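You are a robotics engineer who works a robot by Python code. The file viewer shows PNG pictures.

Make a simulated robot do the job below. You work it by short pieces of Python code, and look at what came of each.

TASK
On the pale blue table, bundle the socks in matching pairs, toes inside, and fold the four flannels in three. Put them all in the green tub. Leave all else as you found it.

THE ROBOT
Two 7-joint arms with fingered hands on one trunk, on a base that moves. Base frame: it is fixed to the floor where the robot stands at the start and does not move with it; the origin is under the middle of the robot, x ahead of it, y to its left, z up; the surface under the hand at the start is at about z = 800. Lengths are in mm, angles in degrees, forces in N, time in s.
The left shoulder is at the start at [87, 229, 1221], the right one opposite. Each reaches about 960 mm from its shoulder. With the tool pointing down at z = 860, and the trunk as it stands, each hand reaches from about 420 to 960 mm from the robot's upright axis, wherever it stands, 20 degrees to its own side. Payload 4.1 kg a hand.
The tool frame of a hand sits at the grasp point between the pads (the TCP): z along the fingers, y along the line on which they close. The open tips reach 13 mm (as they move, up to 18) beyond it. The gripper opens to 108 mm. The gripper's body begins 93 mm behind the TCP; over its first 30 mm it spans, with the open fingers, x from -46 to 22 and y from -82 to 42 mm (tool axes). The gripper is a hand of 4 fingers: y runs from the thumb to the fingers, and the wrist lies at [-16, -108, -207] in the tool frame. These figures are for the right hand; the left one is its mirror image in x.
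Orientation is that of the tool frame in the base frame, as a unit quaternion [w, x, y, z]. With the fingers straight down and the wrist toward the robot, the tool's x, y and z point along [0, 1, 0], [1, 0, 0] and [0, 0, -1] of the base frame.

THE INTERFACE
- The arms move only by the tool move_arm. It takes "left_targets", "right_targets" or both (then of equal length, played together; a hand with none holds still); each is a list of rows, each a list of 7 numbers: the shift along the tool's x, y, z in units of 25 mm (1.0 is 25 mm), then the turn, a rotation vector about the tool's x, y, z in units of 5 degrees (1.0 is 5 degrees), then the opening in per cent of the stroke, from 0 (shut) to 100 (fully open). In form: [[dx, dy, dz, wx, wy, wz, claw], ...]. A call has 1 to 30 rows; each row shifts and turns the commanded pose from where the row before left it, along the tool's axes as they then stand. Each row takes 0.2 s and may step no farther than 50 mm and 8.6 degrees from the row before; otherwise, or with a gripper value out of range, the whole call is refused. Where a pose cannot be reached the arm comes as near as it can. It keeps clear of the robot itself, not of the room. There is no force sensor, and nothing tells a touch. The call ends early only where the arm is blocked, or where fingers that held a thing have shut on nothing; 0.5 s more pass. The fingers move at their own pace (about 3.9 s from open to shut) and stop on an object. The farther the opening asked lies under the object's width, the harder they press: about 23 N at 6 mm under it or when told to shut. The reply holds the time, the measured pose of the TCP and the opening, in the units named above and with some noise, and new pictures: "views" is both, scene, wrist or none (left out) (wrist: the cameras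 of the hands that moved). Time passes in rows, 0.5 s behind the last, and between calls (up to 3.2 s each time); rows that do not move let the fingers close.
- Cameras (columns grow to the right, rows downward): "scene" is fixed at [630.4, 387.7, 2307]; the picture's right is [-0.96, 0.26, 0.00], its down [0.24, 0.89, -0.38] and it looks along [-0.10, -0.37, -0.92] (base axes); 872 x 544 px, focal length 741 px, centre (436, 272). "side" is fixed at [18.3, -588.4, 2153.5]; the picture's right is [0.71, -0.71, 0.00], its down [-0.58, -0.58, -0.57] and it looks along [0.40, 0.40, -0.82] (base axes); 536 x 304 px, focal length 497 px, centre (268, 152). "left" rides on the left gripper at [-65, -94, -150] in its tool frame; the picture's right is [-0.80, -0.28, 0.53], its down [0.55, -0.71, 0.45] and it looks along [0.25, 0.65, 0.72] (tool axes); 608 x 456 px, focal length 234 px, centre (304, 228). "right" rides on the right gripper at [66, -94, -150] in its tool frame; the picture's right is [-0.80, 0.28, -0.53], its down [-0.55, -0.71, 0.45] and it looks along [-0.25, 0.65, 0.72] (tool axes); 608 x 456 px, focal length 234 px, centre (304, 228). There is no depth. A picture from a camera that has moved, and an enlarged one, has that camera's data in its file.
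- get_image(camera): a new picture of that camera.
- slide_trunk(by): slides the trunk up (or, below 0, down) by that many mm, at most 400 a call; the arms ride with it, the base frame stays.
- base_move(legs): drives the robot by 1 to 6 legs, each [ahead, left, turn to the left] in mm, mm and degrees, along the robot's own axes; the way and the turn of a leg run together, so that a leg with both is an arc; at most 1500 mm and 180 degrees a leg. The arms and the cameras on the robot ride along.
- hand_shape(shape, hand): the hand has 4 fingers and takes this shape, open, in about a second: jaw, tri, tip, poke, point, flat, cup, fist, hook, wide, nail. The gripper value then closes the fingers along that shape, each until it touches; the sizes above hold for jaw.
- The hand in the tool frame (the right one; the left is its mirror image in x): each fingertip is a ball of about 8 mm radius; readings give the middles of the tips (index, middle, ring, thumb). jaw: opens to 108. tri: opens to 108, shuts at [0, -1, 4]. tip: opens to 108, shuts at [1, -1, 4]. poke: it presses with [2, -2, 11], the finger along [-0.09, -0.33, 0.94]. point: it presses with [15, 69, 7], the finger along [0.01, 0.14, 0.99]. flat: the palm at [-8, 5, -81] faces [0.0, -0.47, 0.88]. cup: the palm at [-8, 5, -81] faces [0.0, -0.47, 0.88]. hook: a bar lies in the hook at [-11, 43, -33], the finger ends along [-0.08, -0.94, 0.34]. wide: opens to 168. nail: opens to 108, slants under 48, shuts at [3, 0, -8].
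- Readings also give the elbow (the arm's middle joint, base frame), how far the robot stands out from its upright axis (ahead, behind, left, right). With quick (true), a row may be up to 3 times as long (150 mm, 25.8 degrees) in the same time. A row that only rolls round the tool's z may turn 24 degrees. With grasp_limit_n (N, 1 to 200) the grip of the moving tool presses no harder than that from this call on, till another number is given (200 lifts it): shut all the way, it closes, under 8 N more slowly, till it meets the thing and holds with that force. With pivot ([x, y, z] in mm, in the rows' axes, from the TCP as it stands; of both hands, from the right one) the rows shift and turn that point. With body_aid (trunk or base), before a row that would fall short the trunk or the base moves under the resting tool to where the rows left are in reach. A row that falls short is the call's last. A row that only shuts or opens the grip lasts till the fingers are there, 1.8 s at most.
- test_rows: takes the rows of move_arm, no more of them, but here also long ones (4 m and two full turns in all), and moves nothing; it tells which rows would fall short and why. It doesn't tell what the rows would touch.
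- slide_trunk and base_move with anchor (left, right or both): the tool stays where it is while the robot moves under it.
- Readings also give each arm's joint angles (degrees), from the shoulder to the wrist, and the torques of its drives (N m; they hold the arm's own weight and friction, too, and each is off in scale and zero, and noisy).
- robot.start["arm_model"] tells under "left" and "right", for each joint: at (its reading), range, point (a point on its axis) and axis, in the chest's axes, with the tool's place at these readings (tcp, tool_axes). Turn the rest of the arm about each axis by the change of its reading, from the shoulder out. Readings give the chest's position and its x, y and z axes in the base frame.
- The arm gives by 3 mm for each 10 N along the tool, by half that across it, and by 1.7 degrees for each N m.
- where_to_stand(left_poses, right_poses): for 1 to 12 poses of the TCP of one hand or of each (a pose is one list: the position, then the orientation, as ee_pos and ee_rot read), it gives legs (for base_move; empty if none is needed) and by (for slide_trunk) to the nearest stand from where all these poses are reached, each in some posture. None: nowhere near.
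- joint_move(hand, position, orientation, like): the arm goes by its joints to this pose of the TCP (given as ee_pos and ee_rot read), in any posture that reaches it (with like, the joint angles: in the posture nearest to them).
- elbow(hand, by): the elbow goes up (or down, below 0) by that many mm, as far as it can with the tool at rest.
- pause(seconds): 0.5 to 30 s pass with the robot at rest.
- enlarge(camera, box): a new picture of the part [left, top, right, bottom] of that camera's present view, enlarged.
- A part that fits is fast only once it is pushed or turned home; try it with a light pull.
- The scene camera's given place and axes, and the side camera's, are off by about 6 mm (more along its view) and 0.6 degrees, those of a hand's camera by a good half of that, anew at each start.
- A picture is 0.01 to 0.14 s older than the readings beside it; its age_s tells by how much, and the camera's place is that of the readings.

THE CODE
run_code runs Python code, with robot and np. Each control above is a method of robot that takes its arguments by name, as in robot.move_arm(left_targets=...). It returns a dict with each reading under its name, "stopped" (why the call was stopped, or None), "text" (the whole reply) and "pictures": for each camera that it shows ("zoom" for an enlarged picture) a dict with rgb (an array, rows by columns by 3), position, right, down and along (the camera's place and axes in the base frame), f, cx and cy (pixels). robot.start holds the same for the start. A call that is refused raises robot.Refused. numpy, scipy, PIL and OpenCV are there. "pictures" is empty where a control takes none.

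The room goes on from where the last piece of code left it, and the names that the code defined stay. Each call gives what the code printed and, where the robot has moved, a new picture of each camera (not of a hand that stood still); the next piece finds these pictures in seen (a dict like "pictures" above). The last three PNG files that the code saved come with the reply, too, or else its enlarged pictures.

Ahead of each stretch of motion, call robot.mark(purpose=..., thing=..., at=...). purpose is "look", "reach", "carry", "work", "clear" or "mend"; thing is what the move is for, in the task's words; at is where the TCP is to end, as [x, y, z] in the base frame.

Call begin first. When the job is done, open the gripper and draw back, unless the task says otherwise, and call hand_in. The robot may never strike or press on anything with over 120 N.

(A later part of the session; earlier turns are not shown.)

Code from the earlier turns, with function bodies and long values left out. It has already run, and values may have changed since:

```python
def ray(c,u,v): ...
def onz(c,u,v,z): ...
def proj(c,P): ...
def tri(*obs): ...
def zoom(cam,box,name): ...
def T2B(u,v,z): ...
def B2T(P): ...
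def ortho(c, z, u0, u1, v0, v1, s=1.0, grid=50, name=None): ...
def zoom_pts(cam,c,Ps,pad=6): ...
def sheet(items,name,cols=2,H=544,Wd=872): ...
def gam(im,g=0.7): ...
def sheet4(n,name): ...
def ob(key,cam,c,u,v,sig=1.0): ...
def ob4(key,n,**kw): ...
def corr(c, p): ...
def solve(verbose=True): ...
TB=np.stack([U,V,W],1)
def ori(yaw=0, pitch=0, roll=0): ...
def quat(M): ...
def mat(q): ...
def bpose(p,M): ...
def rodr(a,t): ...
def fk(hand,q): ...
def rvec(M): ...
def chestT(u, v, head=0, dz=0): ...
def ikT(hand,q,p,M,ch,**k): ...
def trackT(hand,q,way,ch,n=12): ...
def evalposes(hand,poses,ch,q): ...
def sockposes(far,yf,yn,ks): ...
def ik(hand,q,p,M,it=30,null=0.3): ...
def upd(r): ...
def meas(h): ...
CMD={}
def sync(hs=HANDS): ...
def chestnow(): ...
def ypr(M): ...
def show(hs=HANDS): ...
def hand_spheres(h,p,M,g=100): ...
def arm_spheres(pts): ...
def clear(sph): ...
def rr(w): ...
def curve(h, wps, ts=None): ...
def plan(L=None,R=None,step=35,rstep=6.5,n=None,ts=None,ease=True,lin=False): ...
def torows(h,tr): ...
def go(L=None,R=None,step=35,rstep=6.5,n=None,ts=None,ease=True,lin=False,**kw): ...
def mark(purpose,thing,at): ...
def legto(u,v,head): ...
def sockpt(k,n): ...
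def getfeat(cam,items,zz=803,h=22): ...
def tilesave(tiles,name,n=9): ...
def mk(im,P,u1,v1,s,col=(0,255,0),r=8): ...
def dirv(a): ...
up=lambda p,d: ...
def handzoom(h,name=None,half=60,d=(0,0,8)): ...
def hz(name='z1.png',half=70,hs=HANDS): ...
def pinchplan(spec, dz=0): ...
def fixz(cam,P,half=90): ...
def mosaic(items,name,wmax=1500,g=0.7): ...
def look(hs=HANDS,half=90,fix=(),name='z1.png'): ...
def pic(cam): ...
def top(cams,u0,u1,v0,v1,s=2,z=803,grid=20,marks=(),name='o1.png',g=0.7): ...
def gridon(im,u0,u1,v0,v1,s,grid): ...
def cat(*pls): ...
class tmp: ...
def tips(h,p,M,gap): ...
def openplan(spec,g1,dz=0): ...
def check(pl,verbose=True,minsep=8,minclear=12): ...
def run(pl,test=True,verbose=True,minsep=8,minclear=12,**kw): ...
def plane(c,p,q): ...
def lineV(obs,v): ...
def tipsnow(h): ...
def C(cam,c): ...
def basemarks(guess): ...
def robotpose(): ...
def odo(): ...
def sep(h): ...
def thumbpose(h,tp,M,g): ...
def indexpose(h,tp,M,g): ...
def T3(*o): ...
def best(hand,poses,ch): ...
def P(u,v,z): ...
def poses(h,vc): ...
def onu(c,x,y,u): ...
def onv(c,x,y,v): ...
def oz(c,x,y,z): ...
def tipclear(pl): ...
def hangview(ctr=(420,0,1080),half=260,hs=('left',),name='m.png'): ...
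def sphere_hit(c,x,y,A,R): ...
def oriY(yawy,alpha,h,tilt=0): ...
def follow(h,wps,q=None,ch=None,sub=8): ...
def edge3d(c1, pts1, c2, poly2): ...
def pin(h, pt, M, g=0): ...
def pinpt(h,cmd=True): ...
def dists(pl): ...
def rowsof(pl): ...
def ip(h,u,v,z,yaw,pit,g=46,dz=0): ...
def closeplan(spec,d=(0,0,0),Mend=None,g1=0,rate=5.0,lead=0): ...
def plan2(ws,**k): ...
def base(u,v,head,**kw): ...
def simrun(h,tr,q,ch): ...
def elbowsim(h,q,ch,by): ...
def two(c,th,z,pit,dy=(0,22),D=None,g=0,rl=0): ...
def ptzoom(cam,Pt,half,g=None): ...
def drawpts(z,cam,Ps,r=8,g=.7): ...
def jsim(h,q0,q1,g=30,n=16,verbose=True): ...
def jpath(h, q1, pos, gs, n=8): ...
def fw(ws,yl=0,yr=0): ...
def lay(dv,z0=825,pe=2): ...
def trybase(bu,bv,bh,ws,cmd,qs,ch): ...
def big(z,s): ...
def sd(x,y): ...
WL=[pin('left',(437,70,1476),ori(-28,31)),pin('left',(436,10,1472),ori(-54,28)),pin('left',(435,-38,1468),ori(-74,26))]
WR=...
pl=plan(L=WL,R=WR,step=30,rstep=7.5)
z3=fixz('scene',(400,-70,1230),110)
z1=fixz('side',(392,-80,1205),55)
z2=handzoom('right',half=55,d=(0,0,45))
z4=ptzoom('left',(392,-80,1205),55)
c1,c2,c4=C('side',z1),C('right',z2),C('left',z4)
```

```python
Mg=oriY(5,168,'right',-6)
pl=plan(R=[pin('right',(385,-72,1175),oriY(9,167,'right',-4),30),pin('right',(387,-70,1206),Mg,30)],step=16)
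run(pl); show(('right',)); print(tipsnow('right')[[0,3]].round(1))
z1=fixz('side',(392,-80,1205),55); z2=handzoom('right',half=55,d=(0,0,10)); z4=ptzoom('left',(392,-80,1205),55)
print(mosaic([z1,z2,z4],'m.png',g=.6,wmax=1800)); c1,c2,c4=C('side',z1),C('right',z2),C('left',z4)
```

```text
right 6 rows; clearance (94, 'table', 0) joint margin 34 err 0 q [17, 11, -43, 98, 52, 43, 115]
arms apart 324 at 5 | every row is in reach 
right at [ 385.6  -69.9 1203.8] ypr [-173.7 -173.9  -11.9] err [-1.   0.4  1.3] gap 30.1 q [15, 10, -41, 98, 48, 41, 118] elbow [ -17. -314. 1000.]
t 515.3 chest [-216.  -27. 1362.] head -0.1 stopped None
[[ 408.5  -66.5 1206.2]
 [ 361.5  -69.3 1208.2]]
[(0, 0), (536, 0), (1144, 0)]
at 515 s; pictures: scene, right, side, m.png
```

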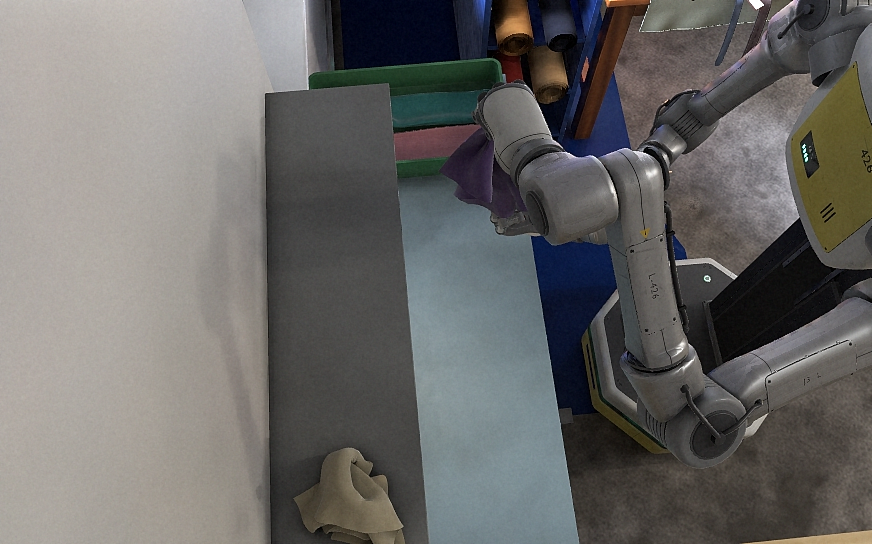

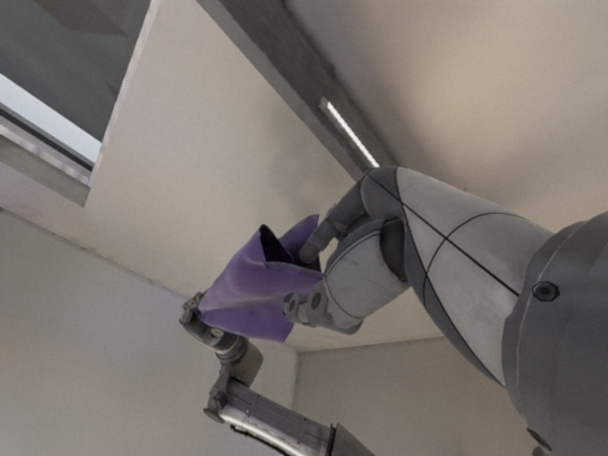

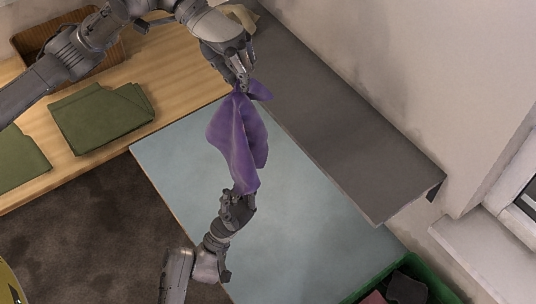

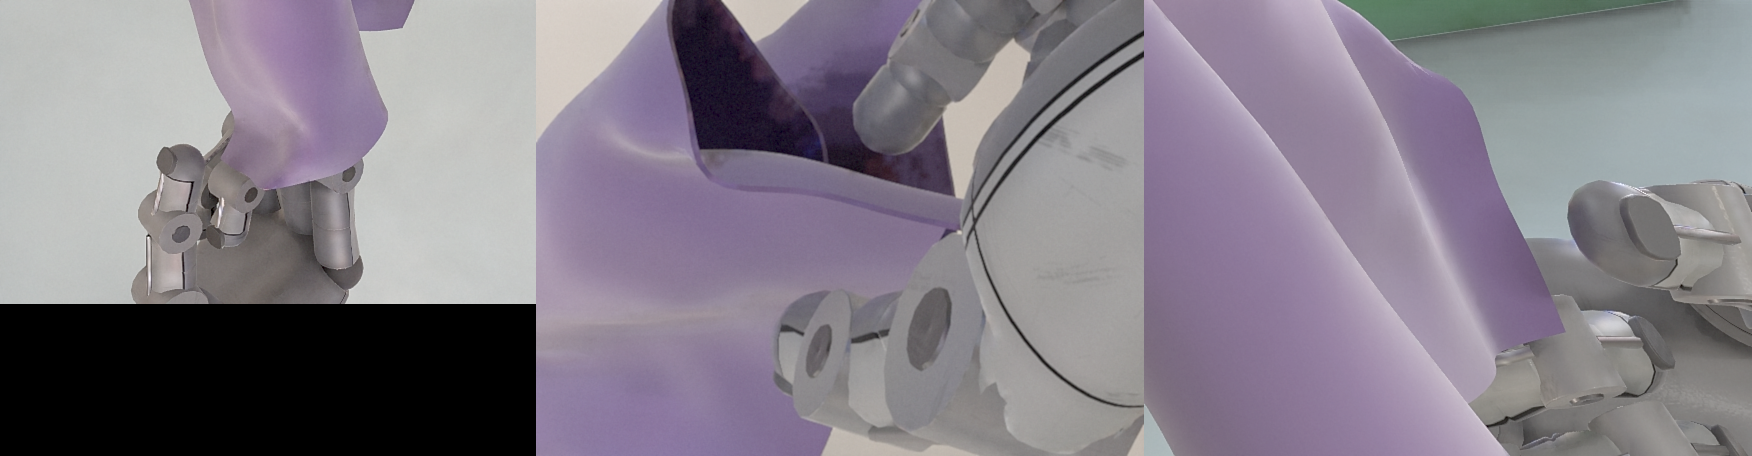

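```python
pl=closeplan({'right':'mid'},d=(2,-1,1.5),rate=6)
run(pl,verbose=False,grasp_limit_n=10); show(('right',)); print(sep('right'),pinpt('right'),pinpt('left'))
z1=fixz('side',(392,-80,1205),55); z2=handzoom('right',half=45,d=(0,0,4)); z4=ptzoom('left',(392,-80,1205),55)
print(mosaic([z1,z2,z4],'m.png',g=.6,wmax=1800))
```

```text
right at [ 387.7  -69.8 1205.5] ypr [-173.7 -174.1  -11.9] err [-0.9  0.9  1.6] gap 0.0 q [16, 10, -40, 98, 48, 41, 118] elbow [ -15. -314. 1001.]
t 519.4 chest [-216.  -27. 1362.] head -0.1 stopped None
13.9 [ 389.   -71.  1207.5] [ 435.  -38. 1468.]
[(0, 0), (536, 0), (1144, 0)]
at 520 s; pictures: scene, right, side, m.png
```

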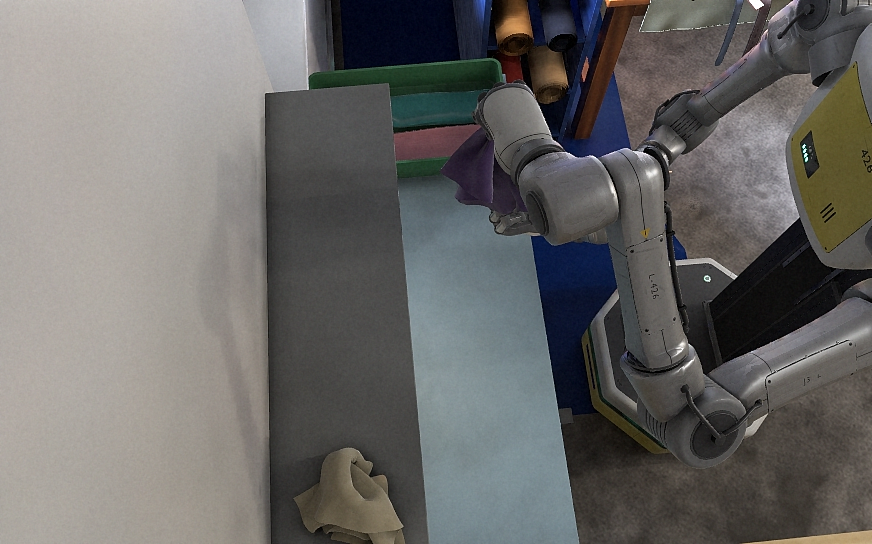

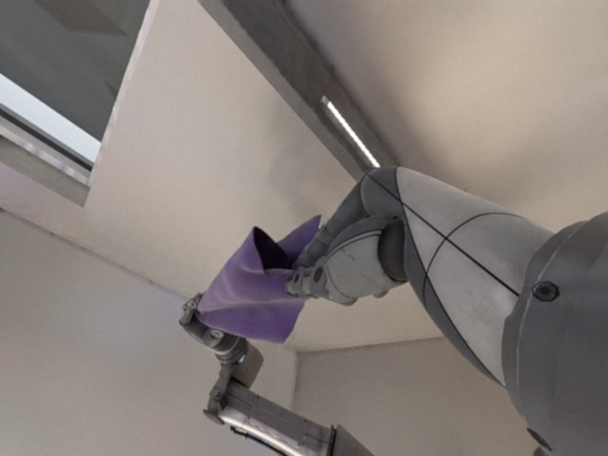

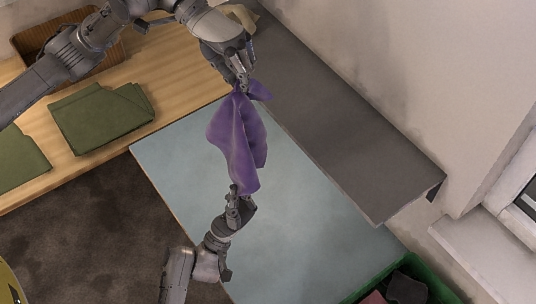

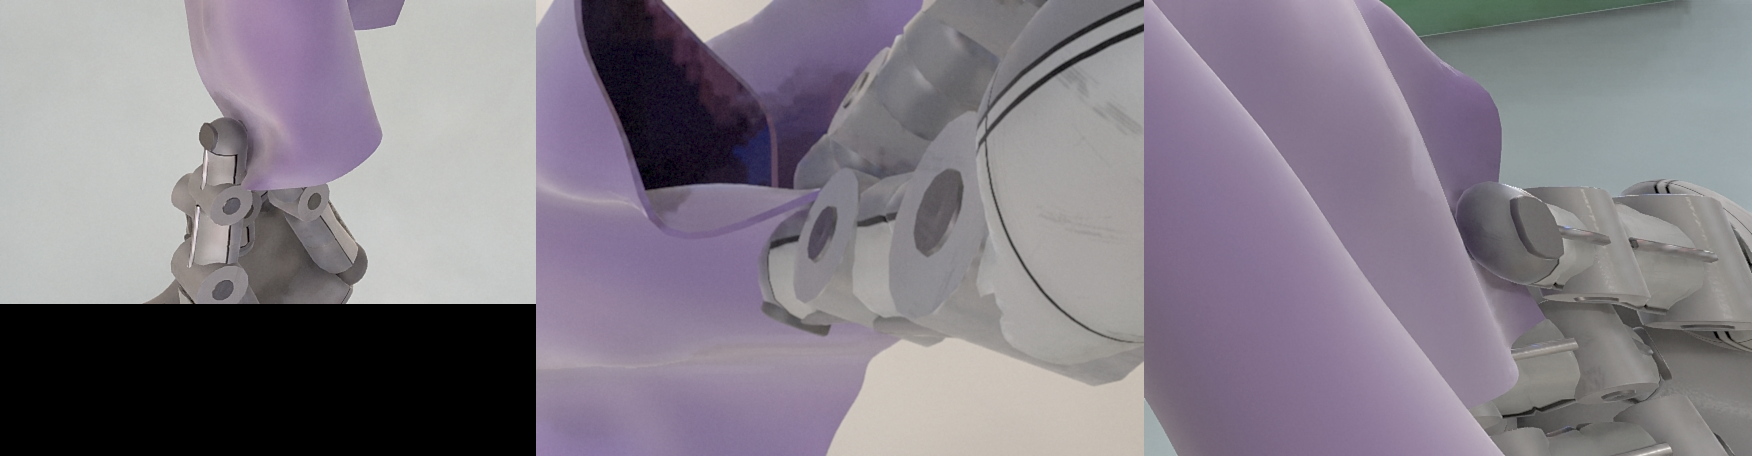

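```python
WR=[pin('right',(400,-105,1222),oriY(5,128,'right',-3)),pin('right',(412,-118,1245),oriY(3,85,'right',0)),pin('right',(420,-108,1262),oriY(0,40,'right',0))]
WL=[pin('left',(428,62,1395),ori(-58,24,-8)),pin('left',(425,112,1285),ori(-36,18,-24)),pin('left',(423,100,1178),ori(-14,10,-40))]
follow('right',[w[:2] for w in WR]); follow('left',[w[:2] for w in WL])
pl=plan(L=WL,R=WR,step=28,rstep=7.5); print(dists(pl)); check(pl)
```

```text
[ 400. -107. 1219.] margin 36 err 0 q [24, 39, -45, 108, 52, 23, 109] elbow [  31. -484. 1090.] wrist [ 298. -270. 1085.] 127 shelf
[ 412. -122. 1244.] margin 25 err 0 q [36, 58, -45, 119, 54, -10, 100] elbow [  63. -564. 1212.] wrist [ 315. -335. 1246.] 118 shelf
[ 420. -111. 1264.] margin 20 err 0 q [63, 61, -53, 124, 56, -56, 96] elbow [ 140. -542. 1332.] wrist [ 312. -256. 1412.] 120 shelf
[ 429.   64. 1398.] margin 36 err 0 q [65, 52, -24, 108, 93, -67, 8] elbow [ 174.  434. 1333.] wrist [ 371.  241. 1539.] 260 shelf
[ 426.  114. 1288.] margin 29 err 0 q [50, 58, -26, 115, 86, -58, 26] elbow [ 114.  483. 1278.] wrist [ 355.  288. 1428.] 159 shelf
[ 423.  103. 1180.] margin 25 err 0 q [36, 53, -29, 119, 64, -50, 53] elbow [  74.  477. 1197.] wrist [ 330.  276. 1307.] 103 shelf
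[263, 257, 252, 248, 246, 243, 240, 238, 237, 237, 236, 234, 231, 229, 227, 227, 226, 225, 224]
left 19 rows; clearance (103, 'shelf', 18) joint margin 25 err 0 q [34, 49, -25, 119, 64, -55, 50]
right 19 rows; clearance (118, 'shelf', 10) joint margin 19 err 0 q [73, 67, -69, 125, 54, -45, 103]
arms apart 247 at 18 | every row is in reach
at 520 s; pictures: scene, side
```

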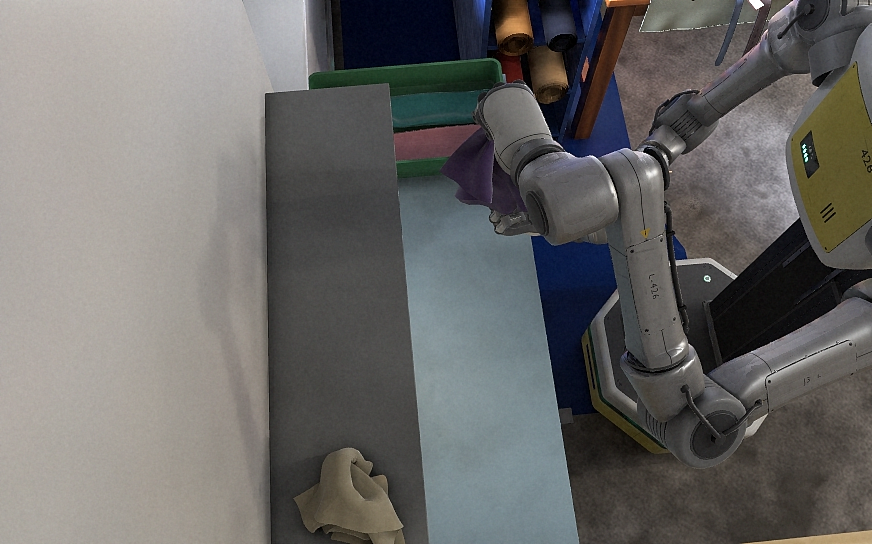

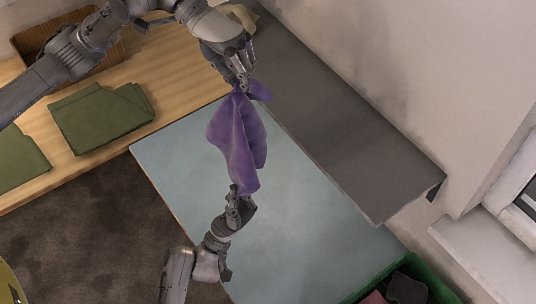

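```python
mark('carry','purple flannel',pl['right'][-1][0]); run(pl,verbose=False); show(); print(sep('left'),sep('right'))
cs=hangview(ctr=(420,0,1120),half=220,hs=('left','right'))
```

```text
left at [ 422.   101.7 1180.6] ypr [-22.1  16.1 -38. ] err [-1.4 -1.4  0.7] gap 13.1 q [34, 46, -23, 120, 62, -58, 50] elbow [  80.  451. 1162.]
right at [ 418.9 -111.2 1265.9] ypr [ 0.1  0.1 39.8] err [-1.1 -0.1  1.9] gap 0.0 q [79, 70, -77, 125, 53, -40, 107] elbow [ 130. -553. 1422.]
t 524.6 chest [-216.  -28. 1362.] head -0.1 stopped None
15.8 13.9
[(0, 0), (872, 0), (0, 544), (608, 544)]
at 525 s; pictures: scene, right, left, side, m.png
```

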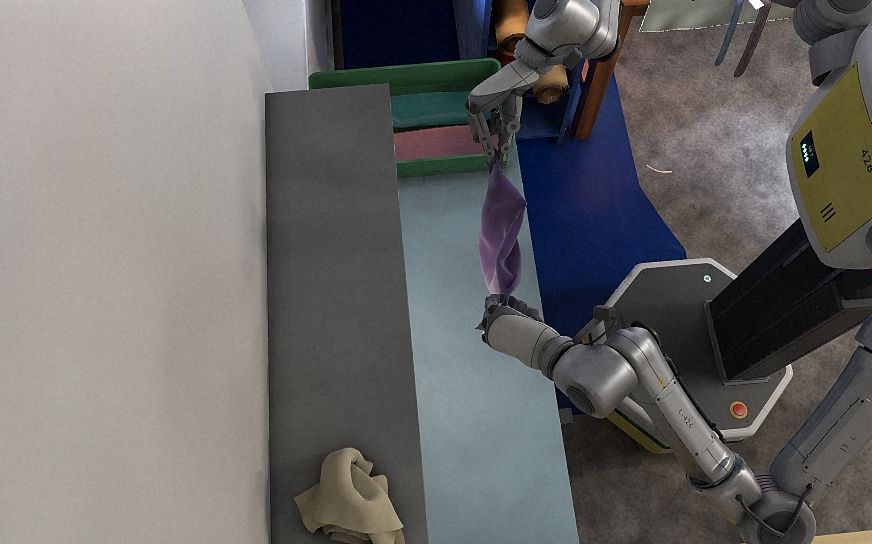

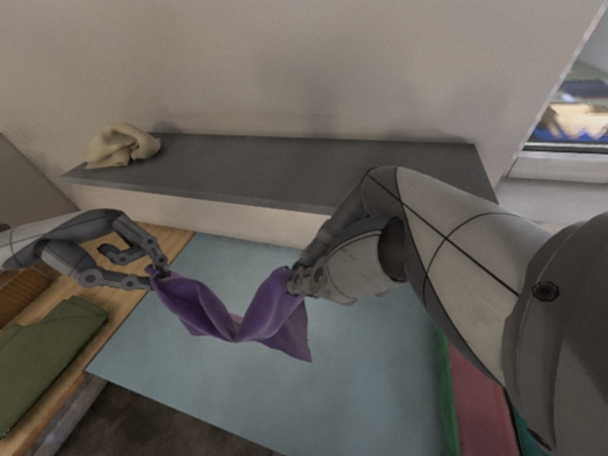

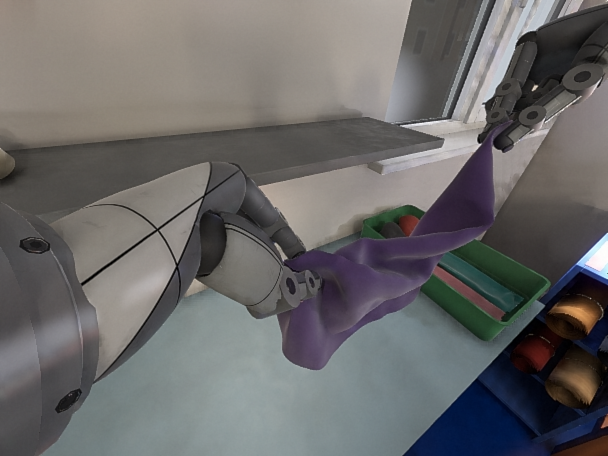

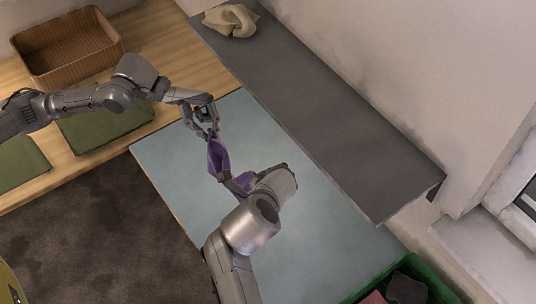

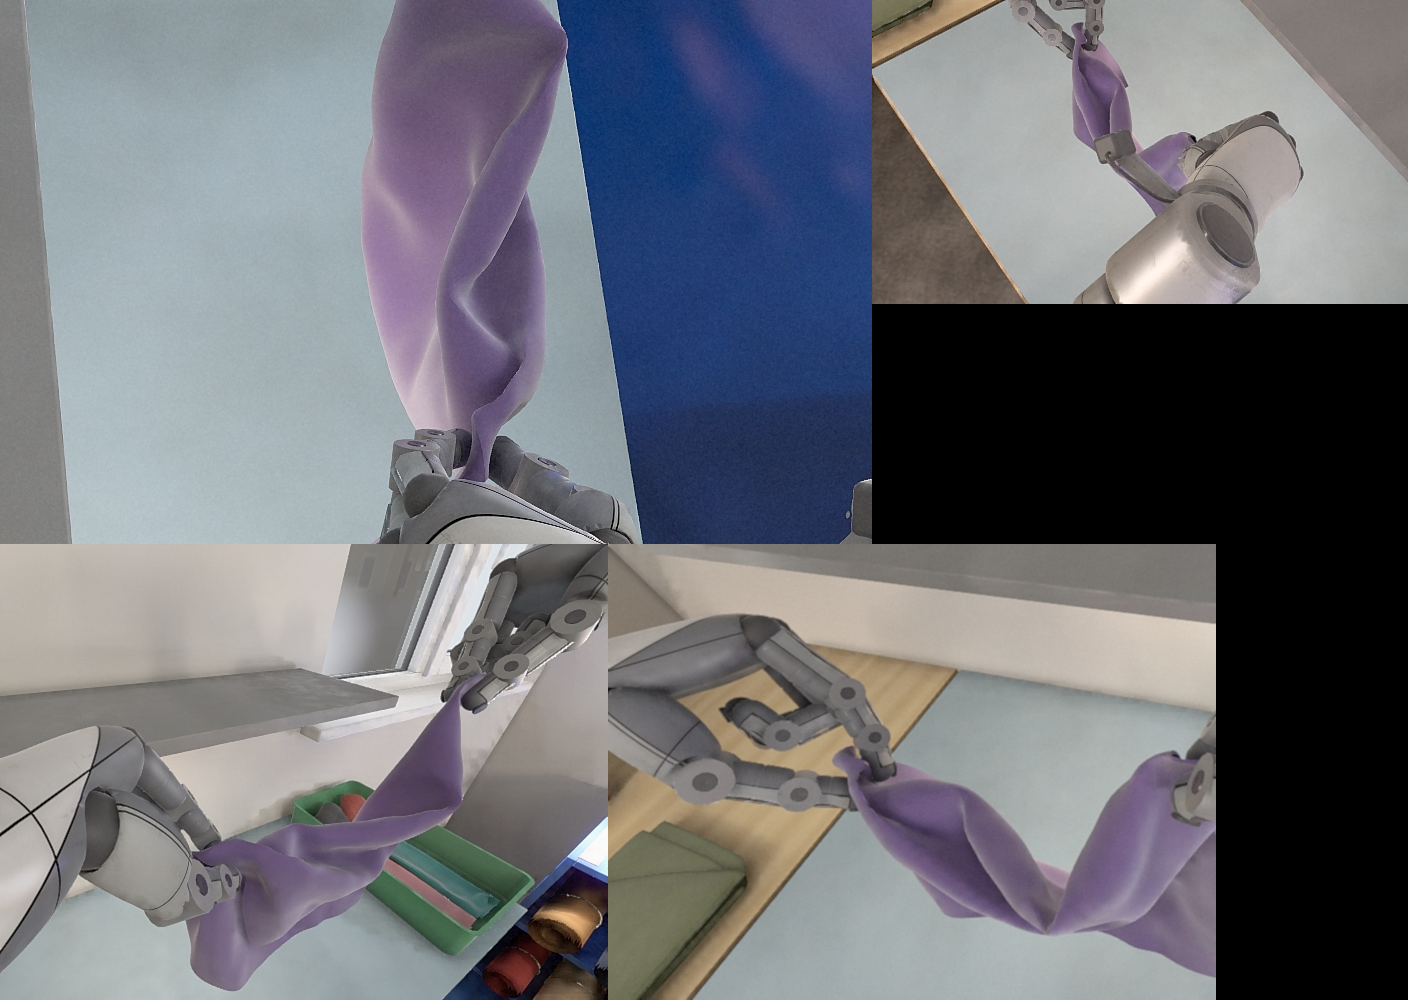

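```python
with tmp() as t:
    a=closeplan({'left':'mid'},d=(0,4,-3),g1=24,rate=8); a['right']=[tuple(CMD['right'])]*len(a['left']); t.add(a)
    t.add(plan(L=[pin('left',(418,135,1130),ori(-6,6,-48),30),pin('left',(405,115,1030),oriY(8,60,'left'),30)],R=[pin('right',(422,-100,1260),oriY(0,26,'right',2)),pin('right',(424,-90,1256),oriY(0,10,'right',4))],step=26))
pl=t.pl; mark('reach','purple flannel',(420,-30,970)); run(pl); robot.pause(seconds=1.0); show()
cs=hangview(ctr=(424,-90,1060),half=230,hs=('left','right'))
```

```text
left 11 rows; clearance (94, 'shelf', 3) joint margin 26 err 0 q [11, 33, -20, 114, 47, -43, 61]
right 11 rows; clearance (139, 'shelf', 2) joint margin 19 err 0 q [93, 56, -83, 123, 56, -70, 99]
arms apart 247 at 0 | every row is in reach 
left at [ 402.9  116.6 1032.5] ypr [  7.9   0.1 -60. ] err [-1.6 -1.6  1.1] gap 30.8 q [11, 32, -20, 115, 45, -44, 62] elbow [ -42.  397. 1043.]
right at [ 422.6  -91.8 1261. ] ypr [0.8 4.4 9.7] err [-1.2 -0.1  1.8] gap 0.0 q [96, 58, -87, 124, 56, -68, 101] elbow [ 186. -472. 1481.]
t 527.7 chest [-216.  -27. 1361.] head -0.1 stopped None
[(0, 0), (872, 0), (0, 544), (608, 544)]
at 529 s; pictures: scene, right, left, side, m.png
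```

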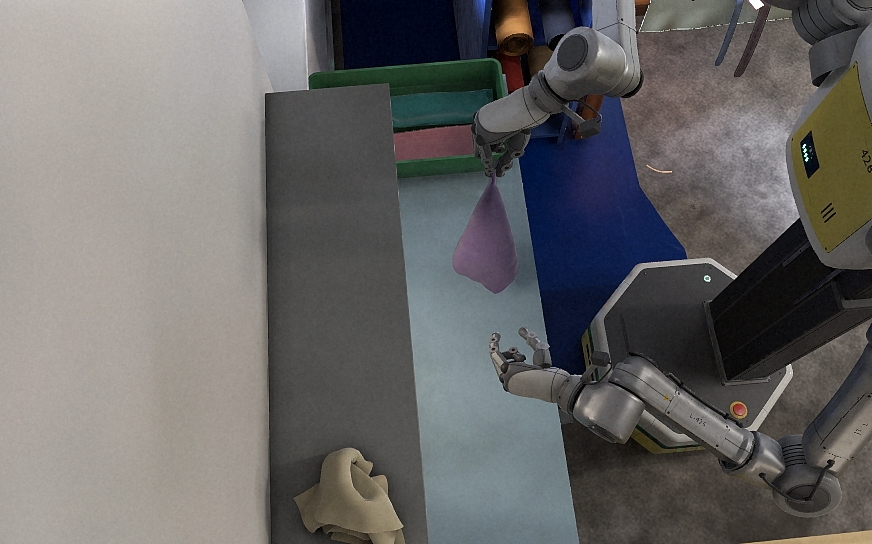

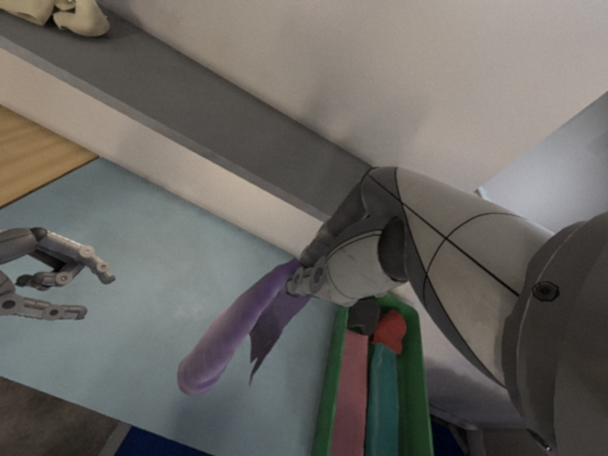

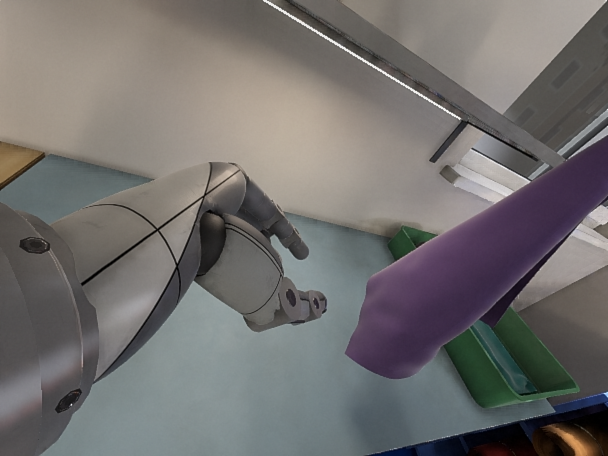

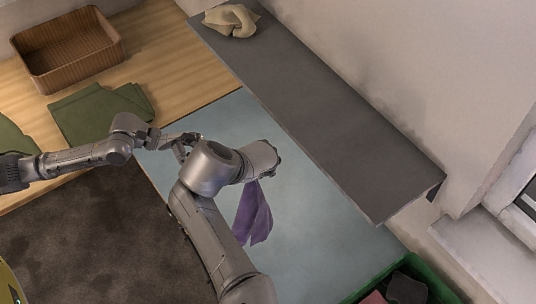

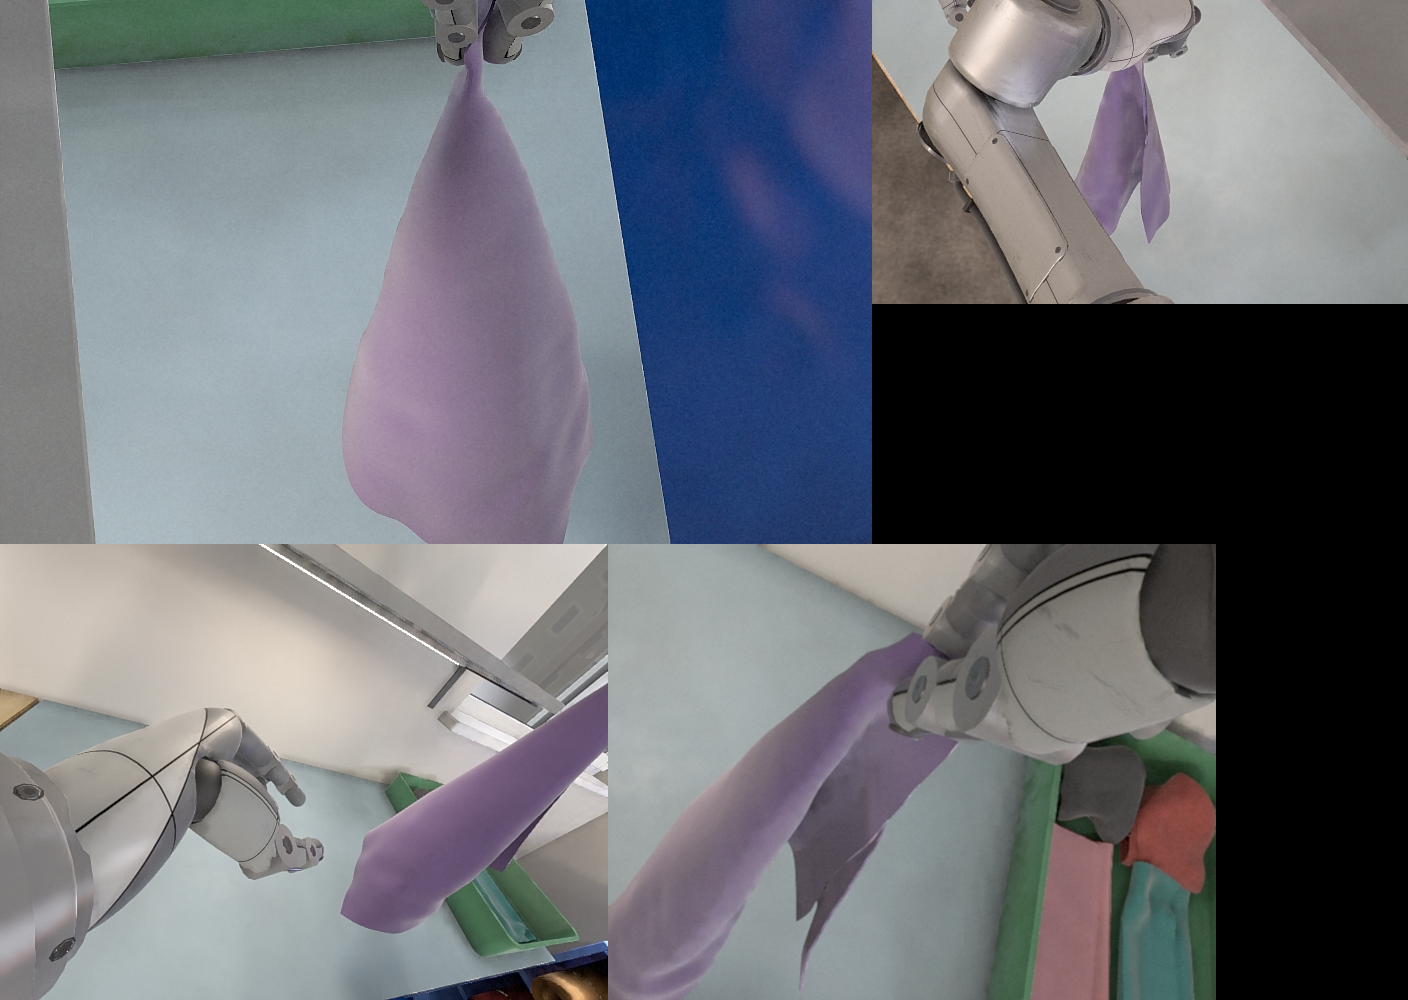

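```python
z1=fixz('side',(425,-115,1040),150); z2=ptzoom('right',(425,-110,1000),110); z4=ptzoom('left',(425,-110,1040),130); z3=fixz('scene',(425,-90,1000),110)
print(mosaic([big(z1,1.5),z2,z4,z3],'m.png',g=.55,wmax=1500)); c1,c2,c4,c3=C('side',z1),C('right',z2),C('left',z4),C('scene',z3)
```

```text
[(0, 0), (804, 0), (0, 456), (608, 456)]
at 532 s; pictures: m.png
```

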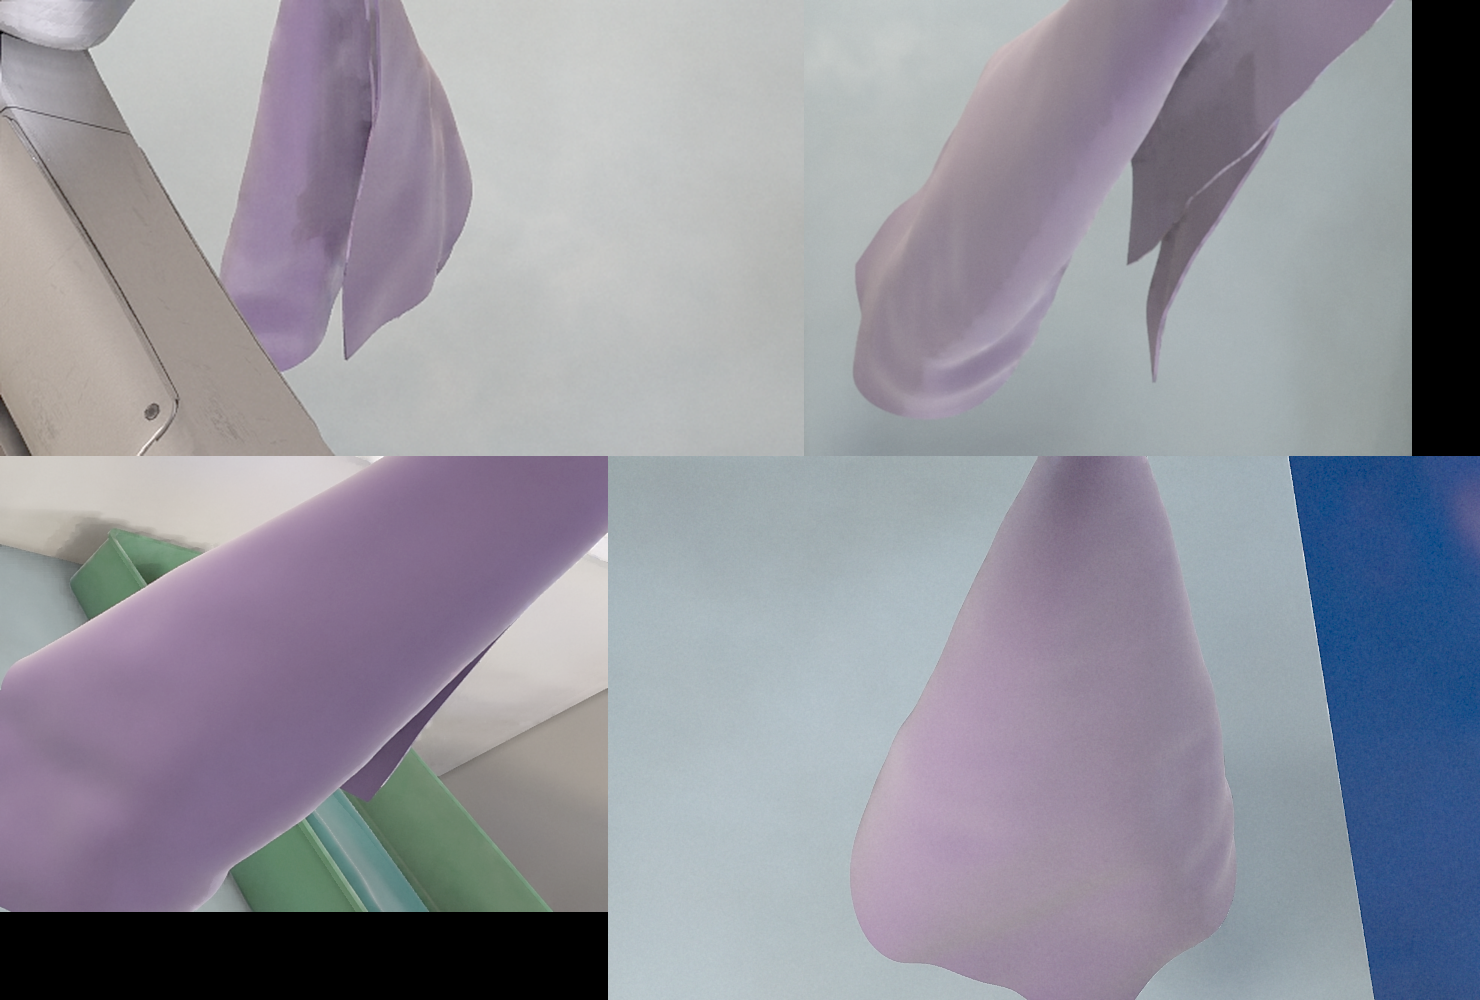

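```python
w1=T3((c1,346/1.5,359/1.5),(c2,350,381),(c4,373,343)); print(w1, np.linalg.norm(w1[0]-pinpt('right',False)))
print('upper edge',edge3d(c2,[(354,335),(372,285),(420,205),(470,130)],c1,[(346/1.5,359/1.5),(343/1.5,300/1.5),(350/1.5,230/1.5),(365/1.5,160/1.5),(378/1.5,110/1.5),(380/1.5,50/1.5)]))
print('lower edge',edge3d(c2,[(346,345),(343,305),(352,262),(360,238)],c1,[(346/1.5,359/1.5),(385/1.5,322/1.5),(415/1.5,308/1.5),(432/1.5,292/1.5),(445/1.5,258/1.5),(470/1.5,205/1.5)]))
p0=pinpt('right',False)
def sph(c,x,y,R):
    p,d=ray(c,x,y); p=B2T(p); d=TB.T@d; d/=np.linalg.norm(d); b=(p-p0)@d; t=-b+np.sqrt(b*b-((p-p0)@(p-p0)-R*R)); return (p+t*d).round()
print('second corner',sph(c2,324,264,283),'first',sph(c2,350,381,283))
```

```text
(array([ 383., -139., 1021.]), [3.1, 1.3, 2.0]) 243.10219367166752
upper edge [([389.0, -128.0, 1060.0], 0.1), ([396.0, -122.0, 1087.0], 0.2), ([407.0, -118.0, 1130.0], 0.1), ([415.0, -115.0, 1168.0], 0.1)]
lower edge [([394.0, -135.0, 1017.0], 0.1), ([405.0, -131.0, 1010.0], 0.1), ([421.0, -130.0, 1002.0], 0.1), ([428.0, -129.0, 1004.0], 0.0)]
second corner [ 423. -125.  975.] first [ 391. -148.  981.]
at 532 s; pictures: none, as the robot has not moved
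```

```python
z1=fixz('side',(410,-130,1020),75); z1b=fixz('side',(420,-110,1170),75); z2=ptzoom('right',(405,-130,1020),55); z2b=ptzoom('right',(420,-105,1190),50); z4=ptzoom('left',(395,-135,1030),60); z3=fixz('scene',(423,-92,1245),45)
print(mosaic([z1,z1b,z4,z2,z2b,big(z3,.65)],'m.png',g=.5,wmax=1800)); c1,c2,c4=C('side',z1),C('right',z2),C('left',z4)
```

```text
[(0, 0), (536, 0), (1072, 0), (0, 456), (608, 456), (1216, 456)]
at 534 s; pictures: m.png
```

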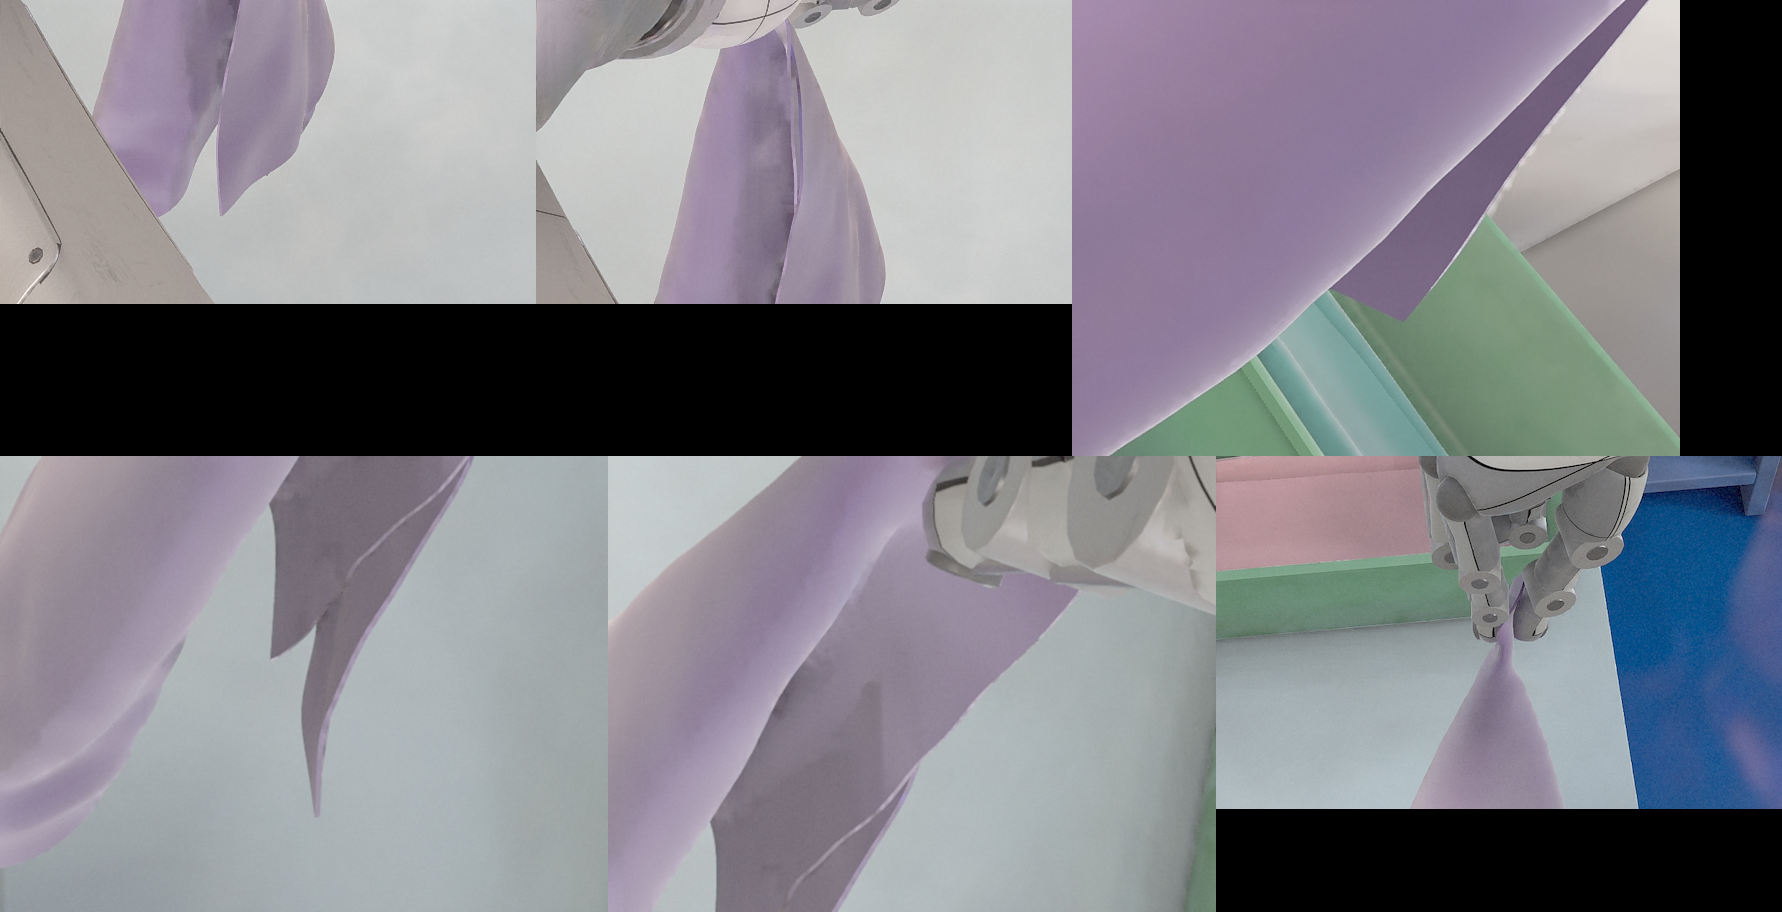

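```python
ch=chestnow()
def oriH(Y,pit,al): return ori(Y,pit,al)
for pos in((400,-110,1256),(380,-60,1230)):
  for pit,al in((0,0),(-15,-15),(-30,-25)):
    print('holder',pos,pit,al)
    follow('right',[pin('right',pos,ori(Y,pit*min(1,Y/150),10+(al-10)*min(1,Y/150)))[:2] for Y in(60,120,170,200,230)])
```

```text
holder (400, -110, 1256) 0 0
[ 401. -111. 1259.] margin 21 err 0 q [92, 61, -76, 111, 102, -50, 11] elbow [ 170. -496. 1469.] wrist [ 380. -223. 1464.] 147 shelf
[ 401. -109. 1259.] margin 26 err 0 q [84, 44, -56, 84, 124, -89, -57] elbow [ 226. -418. 1405.] wrist [ 475. -191. 1466.] 163 shelf
[ 400. -109. 1260.] margin 1 err 0 q [94, 33, -67, 67, 131, -114, -105] elbow [ 247. -331. 1442.] wrist [ 509. -112. 1466.] 178 shelf
[ 400. -109. 1260.] margin 0 err 0 q [107, 29, -90, 66, 136, -115, -140] elbow [ 237. -277. 1506.] wrist [ 496.  -57. 1466.] 179 shelf
[ 399. -109. 1260.] margin 0 err 0 q [110, 28, -94, 75, 126, -115, -165] elbow [ 230. -267. 1525.] wrist [ 456.  -16. 1466.] 182 shelf
holder (400, -110, 1256) -15 -15
[ 401. -110. 1259.] margin 22 err 0 q [95, 58, -79, 111, 97, -56, 14] elbow [ 179. -477. 1483.] wrist [ 372. -193. 1477.] 147 shelf
[ 400. -109. 1260.] margin 34 err 0 q [88, 50, -64, 100, 114, -77, -56] elbow [ 209. -445. 1441.] wrist [ 414. -174. 1484.] 165 shelf
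[ 399. -110. 1260.] margin 19 err 0 q [88, 45, -61, 91, 122, -96, -107] elbow [ 224. -415. 1433.] wrist [ 443. -156. 1485.] 193 shelf
[ 399. -110. 1260.] margin 9 err 0 q [94, 41, -68, 84, 125, -106, -138] elbow [ 232. -382. 1458.] wrist [ 461. -128. 1485.] 190 shelf
[ 399. -111. 1260.] margin 2 err 0 q [98, 38, -74, 82, 122, -113, -168] elbow [ 236. -354. 1474.] wrist [ 462.  -95. 1485.] 185 shelf
holder (400, -110, 1256) -30 -25
[ 401. -110. 1259.] margin 22 err 0 q [98, 55, -80, 110, 96, -62, 15] elbow [ 189. -456. 1494.] wrist [ 371. -165. 1485.] 146 shelf
[ 399. -109. 1259.] margin 34 err 0 q [94, 53, -72, 110, 103, -71, -52] elbow [ 200. -448. 1471.] wrist [ 366. -147. 1488.] 165 shelf
[ 398. -110. 1259.] margin 34 err 0 q [87, 54, -63, 108, 113, -80, -111] elbow [ 196. -467. 1439.] wrist [ 382. -181. 1482.] 204 shelf
[ 398. -111. 1259.] margin 21 err 0 q [86, 50, -59, 98, 118, -94, -143] elbow [ 210. -447. 1426.] wrist [ 420. -181. 1482.] 195 shelf
[ 399. -112. 1259.] margin 0 err 0 q [83, 42, -53, 89, 115, -111, -172] elbow [ 230. -409. 1400.] wrist [ 453. -161. 1482.] 179 shelf
holder (380, -60, 1230) 0 0
[ 381.  -61. 1233.] margin 21 err 0 q [92, 56, -80, 115, 93, -46, 22] elbow [ 189. -471. 1462.] wrist [ 360. -173. 1438.] 147 shelf
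[ 381.  -59. 1233.] margin 32 err 0 q [83, 41, -58, 88, 122, -83, -53] elbow [ 234. -399. 1393.] wrist [ 455. -141. 1440.] 167 shelf
[ 380.  -59. 1234.] margin 5 err 0 q [92, 29, -65, 71, 129, -110, -100] elbow [ 253. -309. 1421.] wrist [ 489.  -62. 1440.] 183 shelf
[ 380.  -59. 1234.] margin 0 err 0 q [102, 24, -81, 68, 132, -115, -131] elbow [ 247. -260. 1471.] wrist [ 476.   -7. 1440.] 172 shelf
[ 379.  -59. 1234.] margin 0 err 0 q [107, 23, -90, 75, 125, -115, -158] elbow [ 238. -240. 1500.] wrist [ 436.   34. 1440.] 170 shelf
holder (380, -60, 1230) -15 -15
[ 381.  -60. 1233.] margin 22 err 0 q [95, 53, -81, 115, 90, -53, 24] elbow [ 198. -449. 1475.] wrist [ 352. -143. 1451.] 147 shelf
[ 380.  -59. 1234.] margin 31 err 0 q [89, 46, -67, 103, 111, -72, -50] elbow [ 222. -420. 1434.] wrist [ 394. -124. 1458.] 170 shelf
[ 379.  -60. 1234.] margin 24 err 0 q [87, 41, -62, 94, 120, -91, -102] elbow [ 235. -390. 1418.] wrist [ 423. -106. 1459.] 199 shelf
[ 379.  -60. 1234.] margin 13 err 0 q [92, 37, -68, 87, 124, -102, -133] elbow [ 242. -357. 1440.] wrist [ 441.  -78. 1459.] 180 shelf
[ 379.  -61. 1234.] margin 6 err 0 q [97, 33, -73, 84, 121, -109, -162] elbow [ 245. -327. 1458.] wrist [ 442.  -45. 1459.] 168 shelf
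holder (380, -60, 1230) -30 -25
[ 381.  -60. 1233.] margin 22 err 0 q [98, 50, -82, 113, 90, -60, 24] elbow [ 207. -426. 1486.] wrist [ 351. -115. 1459.] 146 shelf
[ 379.  -59. 1233.] margin 31 err 0 q [94, 47, -75, 112, 99, -67, -44] elbow [ 217. -416. 1466.] wrist [ 346.  -97. 1462.] 170 shelf
[ 378.  -60. 1233.] margin 31 err 0 q [88, 49, -66, 111, 109, -75, -104] elbow [ 213. -440. 1433.] wrist [ 362. -131. 1456.] 211 shelf
[ 378.  -61. 1233.] margin 26 err 0 q [86, 45, -62, 102, 116, -89, -138] elbow [ 223. -422. 1415.] wrist [ 400. -131. 1456.] 187 shelf
[ 379.  -62. 1233.] margin 4 err 0 q [86, 40, -60, 93, 116, -103, -168] elbow [ 237. -389. 1406.] wrist [ 433. -111. 1456.] 163 shelf
at 534 s; pictures: none, as the robot has not moved
```

```python
for pos in((430,-30,1020),(400,0,1000)):
  for al in(60,45):
    print('taker',pos,al)
    follow('left',[pin('left',pos,oriY(y,al,'left'),30)[:2] for y in(0,-30,-50,-70,-90)])
```

```text
taker (430, -30, 1020) 60
[ 430.  -27. 1021.] margin 31 err 0 q [22, 21, -30, 104, 41, -43, 61] elbow [  27.  318. 1036.] wrist [ 322.  161. 1111.] 148 shelf
[ 432.  -27. 1021.] margin 41 err 0 q [39, 29, -34, 84, 96, -52, 16] elbow [ 125.  345. 1122.] wrist [ 431.  189. 1111.] 105 shelf
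[ 432.  -28. 1021.] margin 38 err 0 q [50, 21, -29, 58, 105, -77, -7] elbow [ 182.  277. 1160.] wrist [ 506.  175. 1111.] 44 shelf
[ 433.  -29. 1021.] margin 10 err 22 q [71, 7, -15, 12, 90, -102, -36] elbow [ 237.  155. 1265.] wrist [ 550.  143. 1121.] 9 shelf
[ 433.  -30. 1021.] margin 1 err 68 q [74, 5, -22, 12, 89, -114, -44] elbow [ 238.  135. 1278.] wrist [ 556.  113. 1149.] -18 shelf
taker (430, -30, 1020) 45
[ 430.  -27. 1022.] margin 30 err 0 q [26, 22, -34, 106, 29, -57, 66] elbow [  55.  315. 1051.] wrist [ 322.  131. 1157.] 134 shelf
[ 431.  -28. 1022.] margin 38 err 0 q [41, 32, -40, 93, 78, -52, 27] elbow [ 132.  356. 1136.] wrist [ 417.  163. 1157.] 94 shelf
[ 432.  -28. 1022.] margin 47 err 0 q [50, 27, -38, 74, 97, -68, -1] elbow [ 177.  312. 1168.] wrist [ 483.  156. 1157.] 43 shelf
[ 433.  -29. 1022.] margin 28 err 0 q [62, 18, -38, 46, 105, -87, -26] elbow [ 222.  230. 1219.] wrist [ 544.  127. 1157.] -14 shelf
[ 433.  -30. 1022.] margin 7 err 32 q [77, 4, -28, 9, 90, -105, -55] elbow [ 239.  114. 1296.] wrist [ 559.   91. 1172.] -35 shelf
taker (400, 0, 1000) 60
[ 400.    3. 1001.] margin 30 err 0 q [16, 25, -30, 108, 42, -42, 59] elbow [  -8.  343. 1030.] wrist [ 292.  191. 1091.] 178 shelf
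[ 402.    3. 1001.] margin 37 err 0 q [34, 33, -34, 89, 97, -52, 15] elbow [  96.  375. 1112.] wrist [ 401.  219. 1091.] 141 shelf
[ 402.    2. 1001.] margin 39 err 0 q [44, 25, -30, 67, 106, -76, -6] elbow [ 154.  314. 1137.] wrist [ 476.  205. 1091.] 80 shelf
[4.030e+02 1.000e+00 1.001e+03] margin 14 err 0 q [65, 11, -26, 21, 102, -101, -35] elbow [ 227.  188. 1229.] wrist [ 541.  167. 1091.] 40 shelf
[ 403.    0. 1001.] margin 0 err 45 q [63, 9, -22, 31, 91, -115, -35] elbow [ 220.  183. 1214.] wrist [ 546.  129. 1118.] 13 shelf
taker (400, 0, 1000) 45
[ 400.    3. 1002.] margin 30 err 0 q [20, 25, -33, 111, 30, -55, 64] elbow [  18.  339. 1040.] wrist [ 292.  161. 1137.] 170 shelf
[ 401.    2. 1002.] margin 34 err 0 q [36, 36, -40, 98, 78, -51, 26] elbow [ 103.  387. 1126.] wrist [ 387.  193. 1137.] 130 shelf
[ 402.    2. 1002.] margin 48 err 0 q [45, 31, -39, 81, 98, -66, -1] elbow [ 150.  348. 1153.] wrist [ 453.  186. 1137.] 77 shelf
[4.030e+02 1.000e+00 1.002e+03] margin 30 err 0 q [55, 24, -40, 59, 106, -85, -23] elbow [ 198.  282. 1188.] wrist [ 514.  157. 1137.] 22 shelf
[ 403.    0. 1002.] margin 9 err 6 q [68, 8, -28, 25, 91, -106, -49] elbow [ 231.  161. 1243.] wrist [ 555.  110. 1140.] -10 shelf
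at 534 s; pictures: none, as the robot has not moved
```

```python
WR=[pin('right',(400,-75,1250),ori(60,-4,2)),pin('right',(385,-70,1246),ori(130,-16,-12)),pin('right',(376,-68,1243),ori(200,-22,-20))]
WL=[pin('left',(410,115,1035),oriY(0,58,'left'),30),pin('left',(418,112,1040),oriY(-12,56,'left'),30),pin('left',(425,108,1045),oriY(-25,54,'left'),30)]
pl=plan(L=WL,R=WR,step=26,rstep=7.8); mark('work','purple flannel',pl['right'][-1][0]); run(pl); robot.pause(seconds=1.0); show()
cs=hangview(ctr=(378,-50,1060),half=220,hs=('left','right'))
```

```text
left 29 rows; clearance (95, 'shelf', 28) joint margin 30 err 0 q [32, 42, -25, 93, 95, -58, 17]
right 29 rows; clearance (146, 'shelf', 0) joint margin 17 err 0 q [88, 42, -61, 95, 120, -98, -133]
arms apart 225 at 16 | every row is in reach 
left at [ 424.9  109.5 1047.2] ypr [-25.   -0.3 -54.2] err [-1.4 -1.2  0.5] gap 30.8 q [32, 42, -25, 94, 94, -57, 19] elbow [  80.  428. 1136.]
right at [ 373.8  -68.6 1247.5] ypr [-152.   -24.5  -17.2] err [-0.9  0.1  1.1] gap 0.0 q [88, 44, -62, 97, 121, -97, -134] elbow [ 232. -406. 1429.]
t 541.3 chest [-215.  -27. 1362.] head -0.1 stopped None
[(0, 0), (872, 0), (0, 544), (608, 544)]
at 543 s; pictures: scene, right, left, side, m.png
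```

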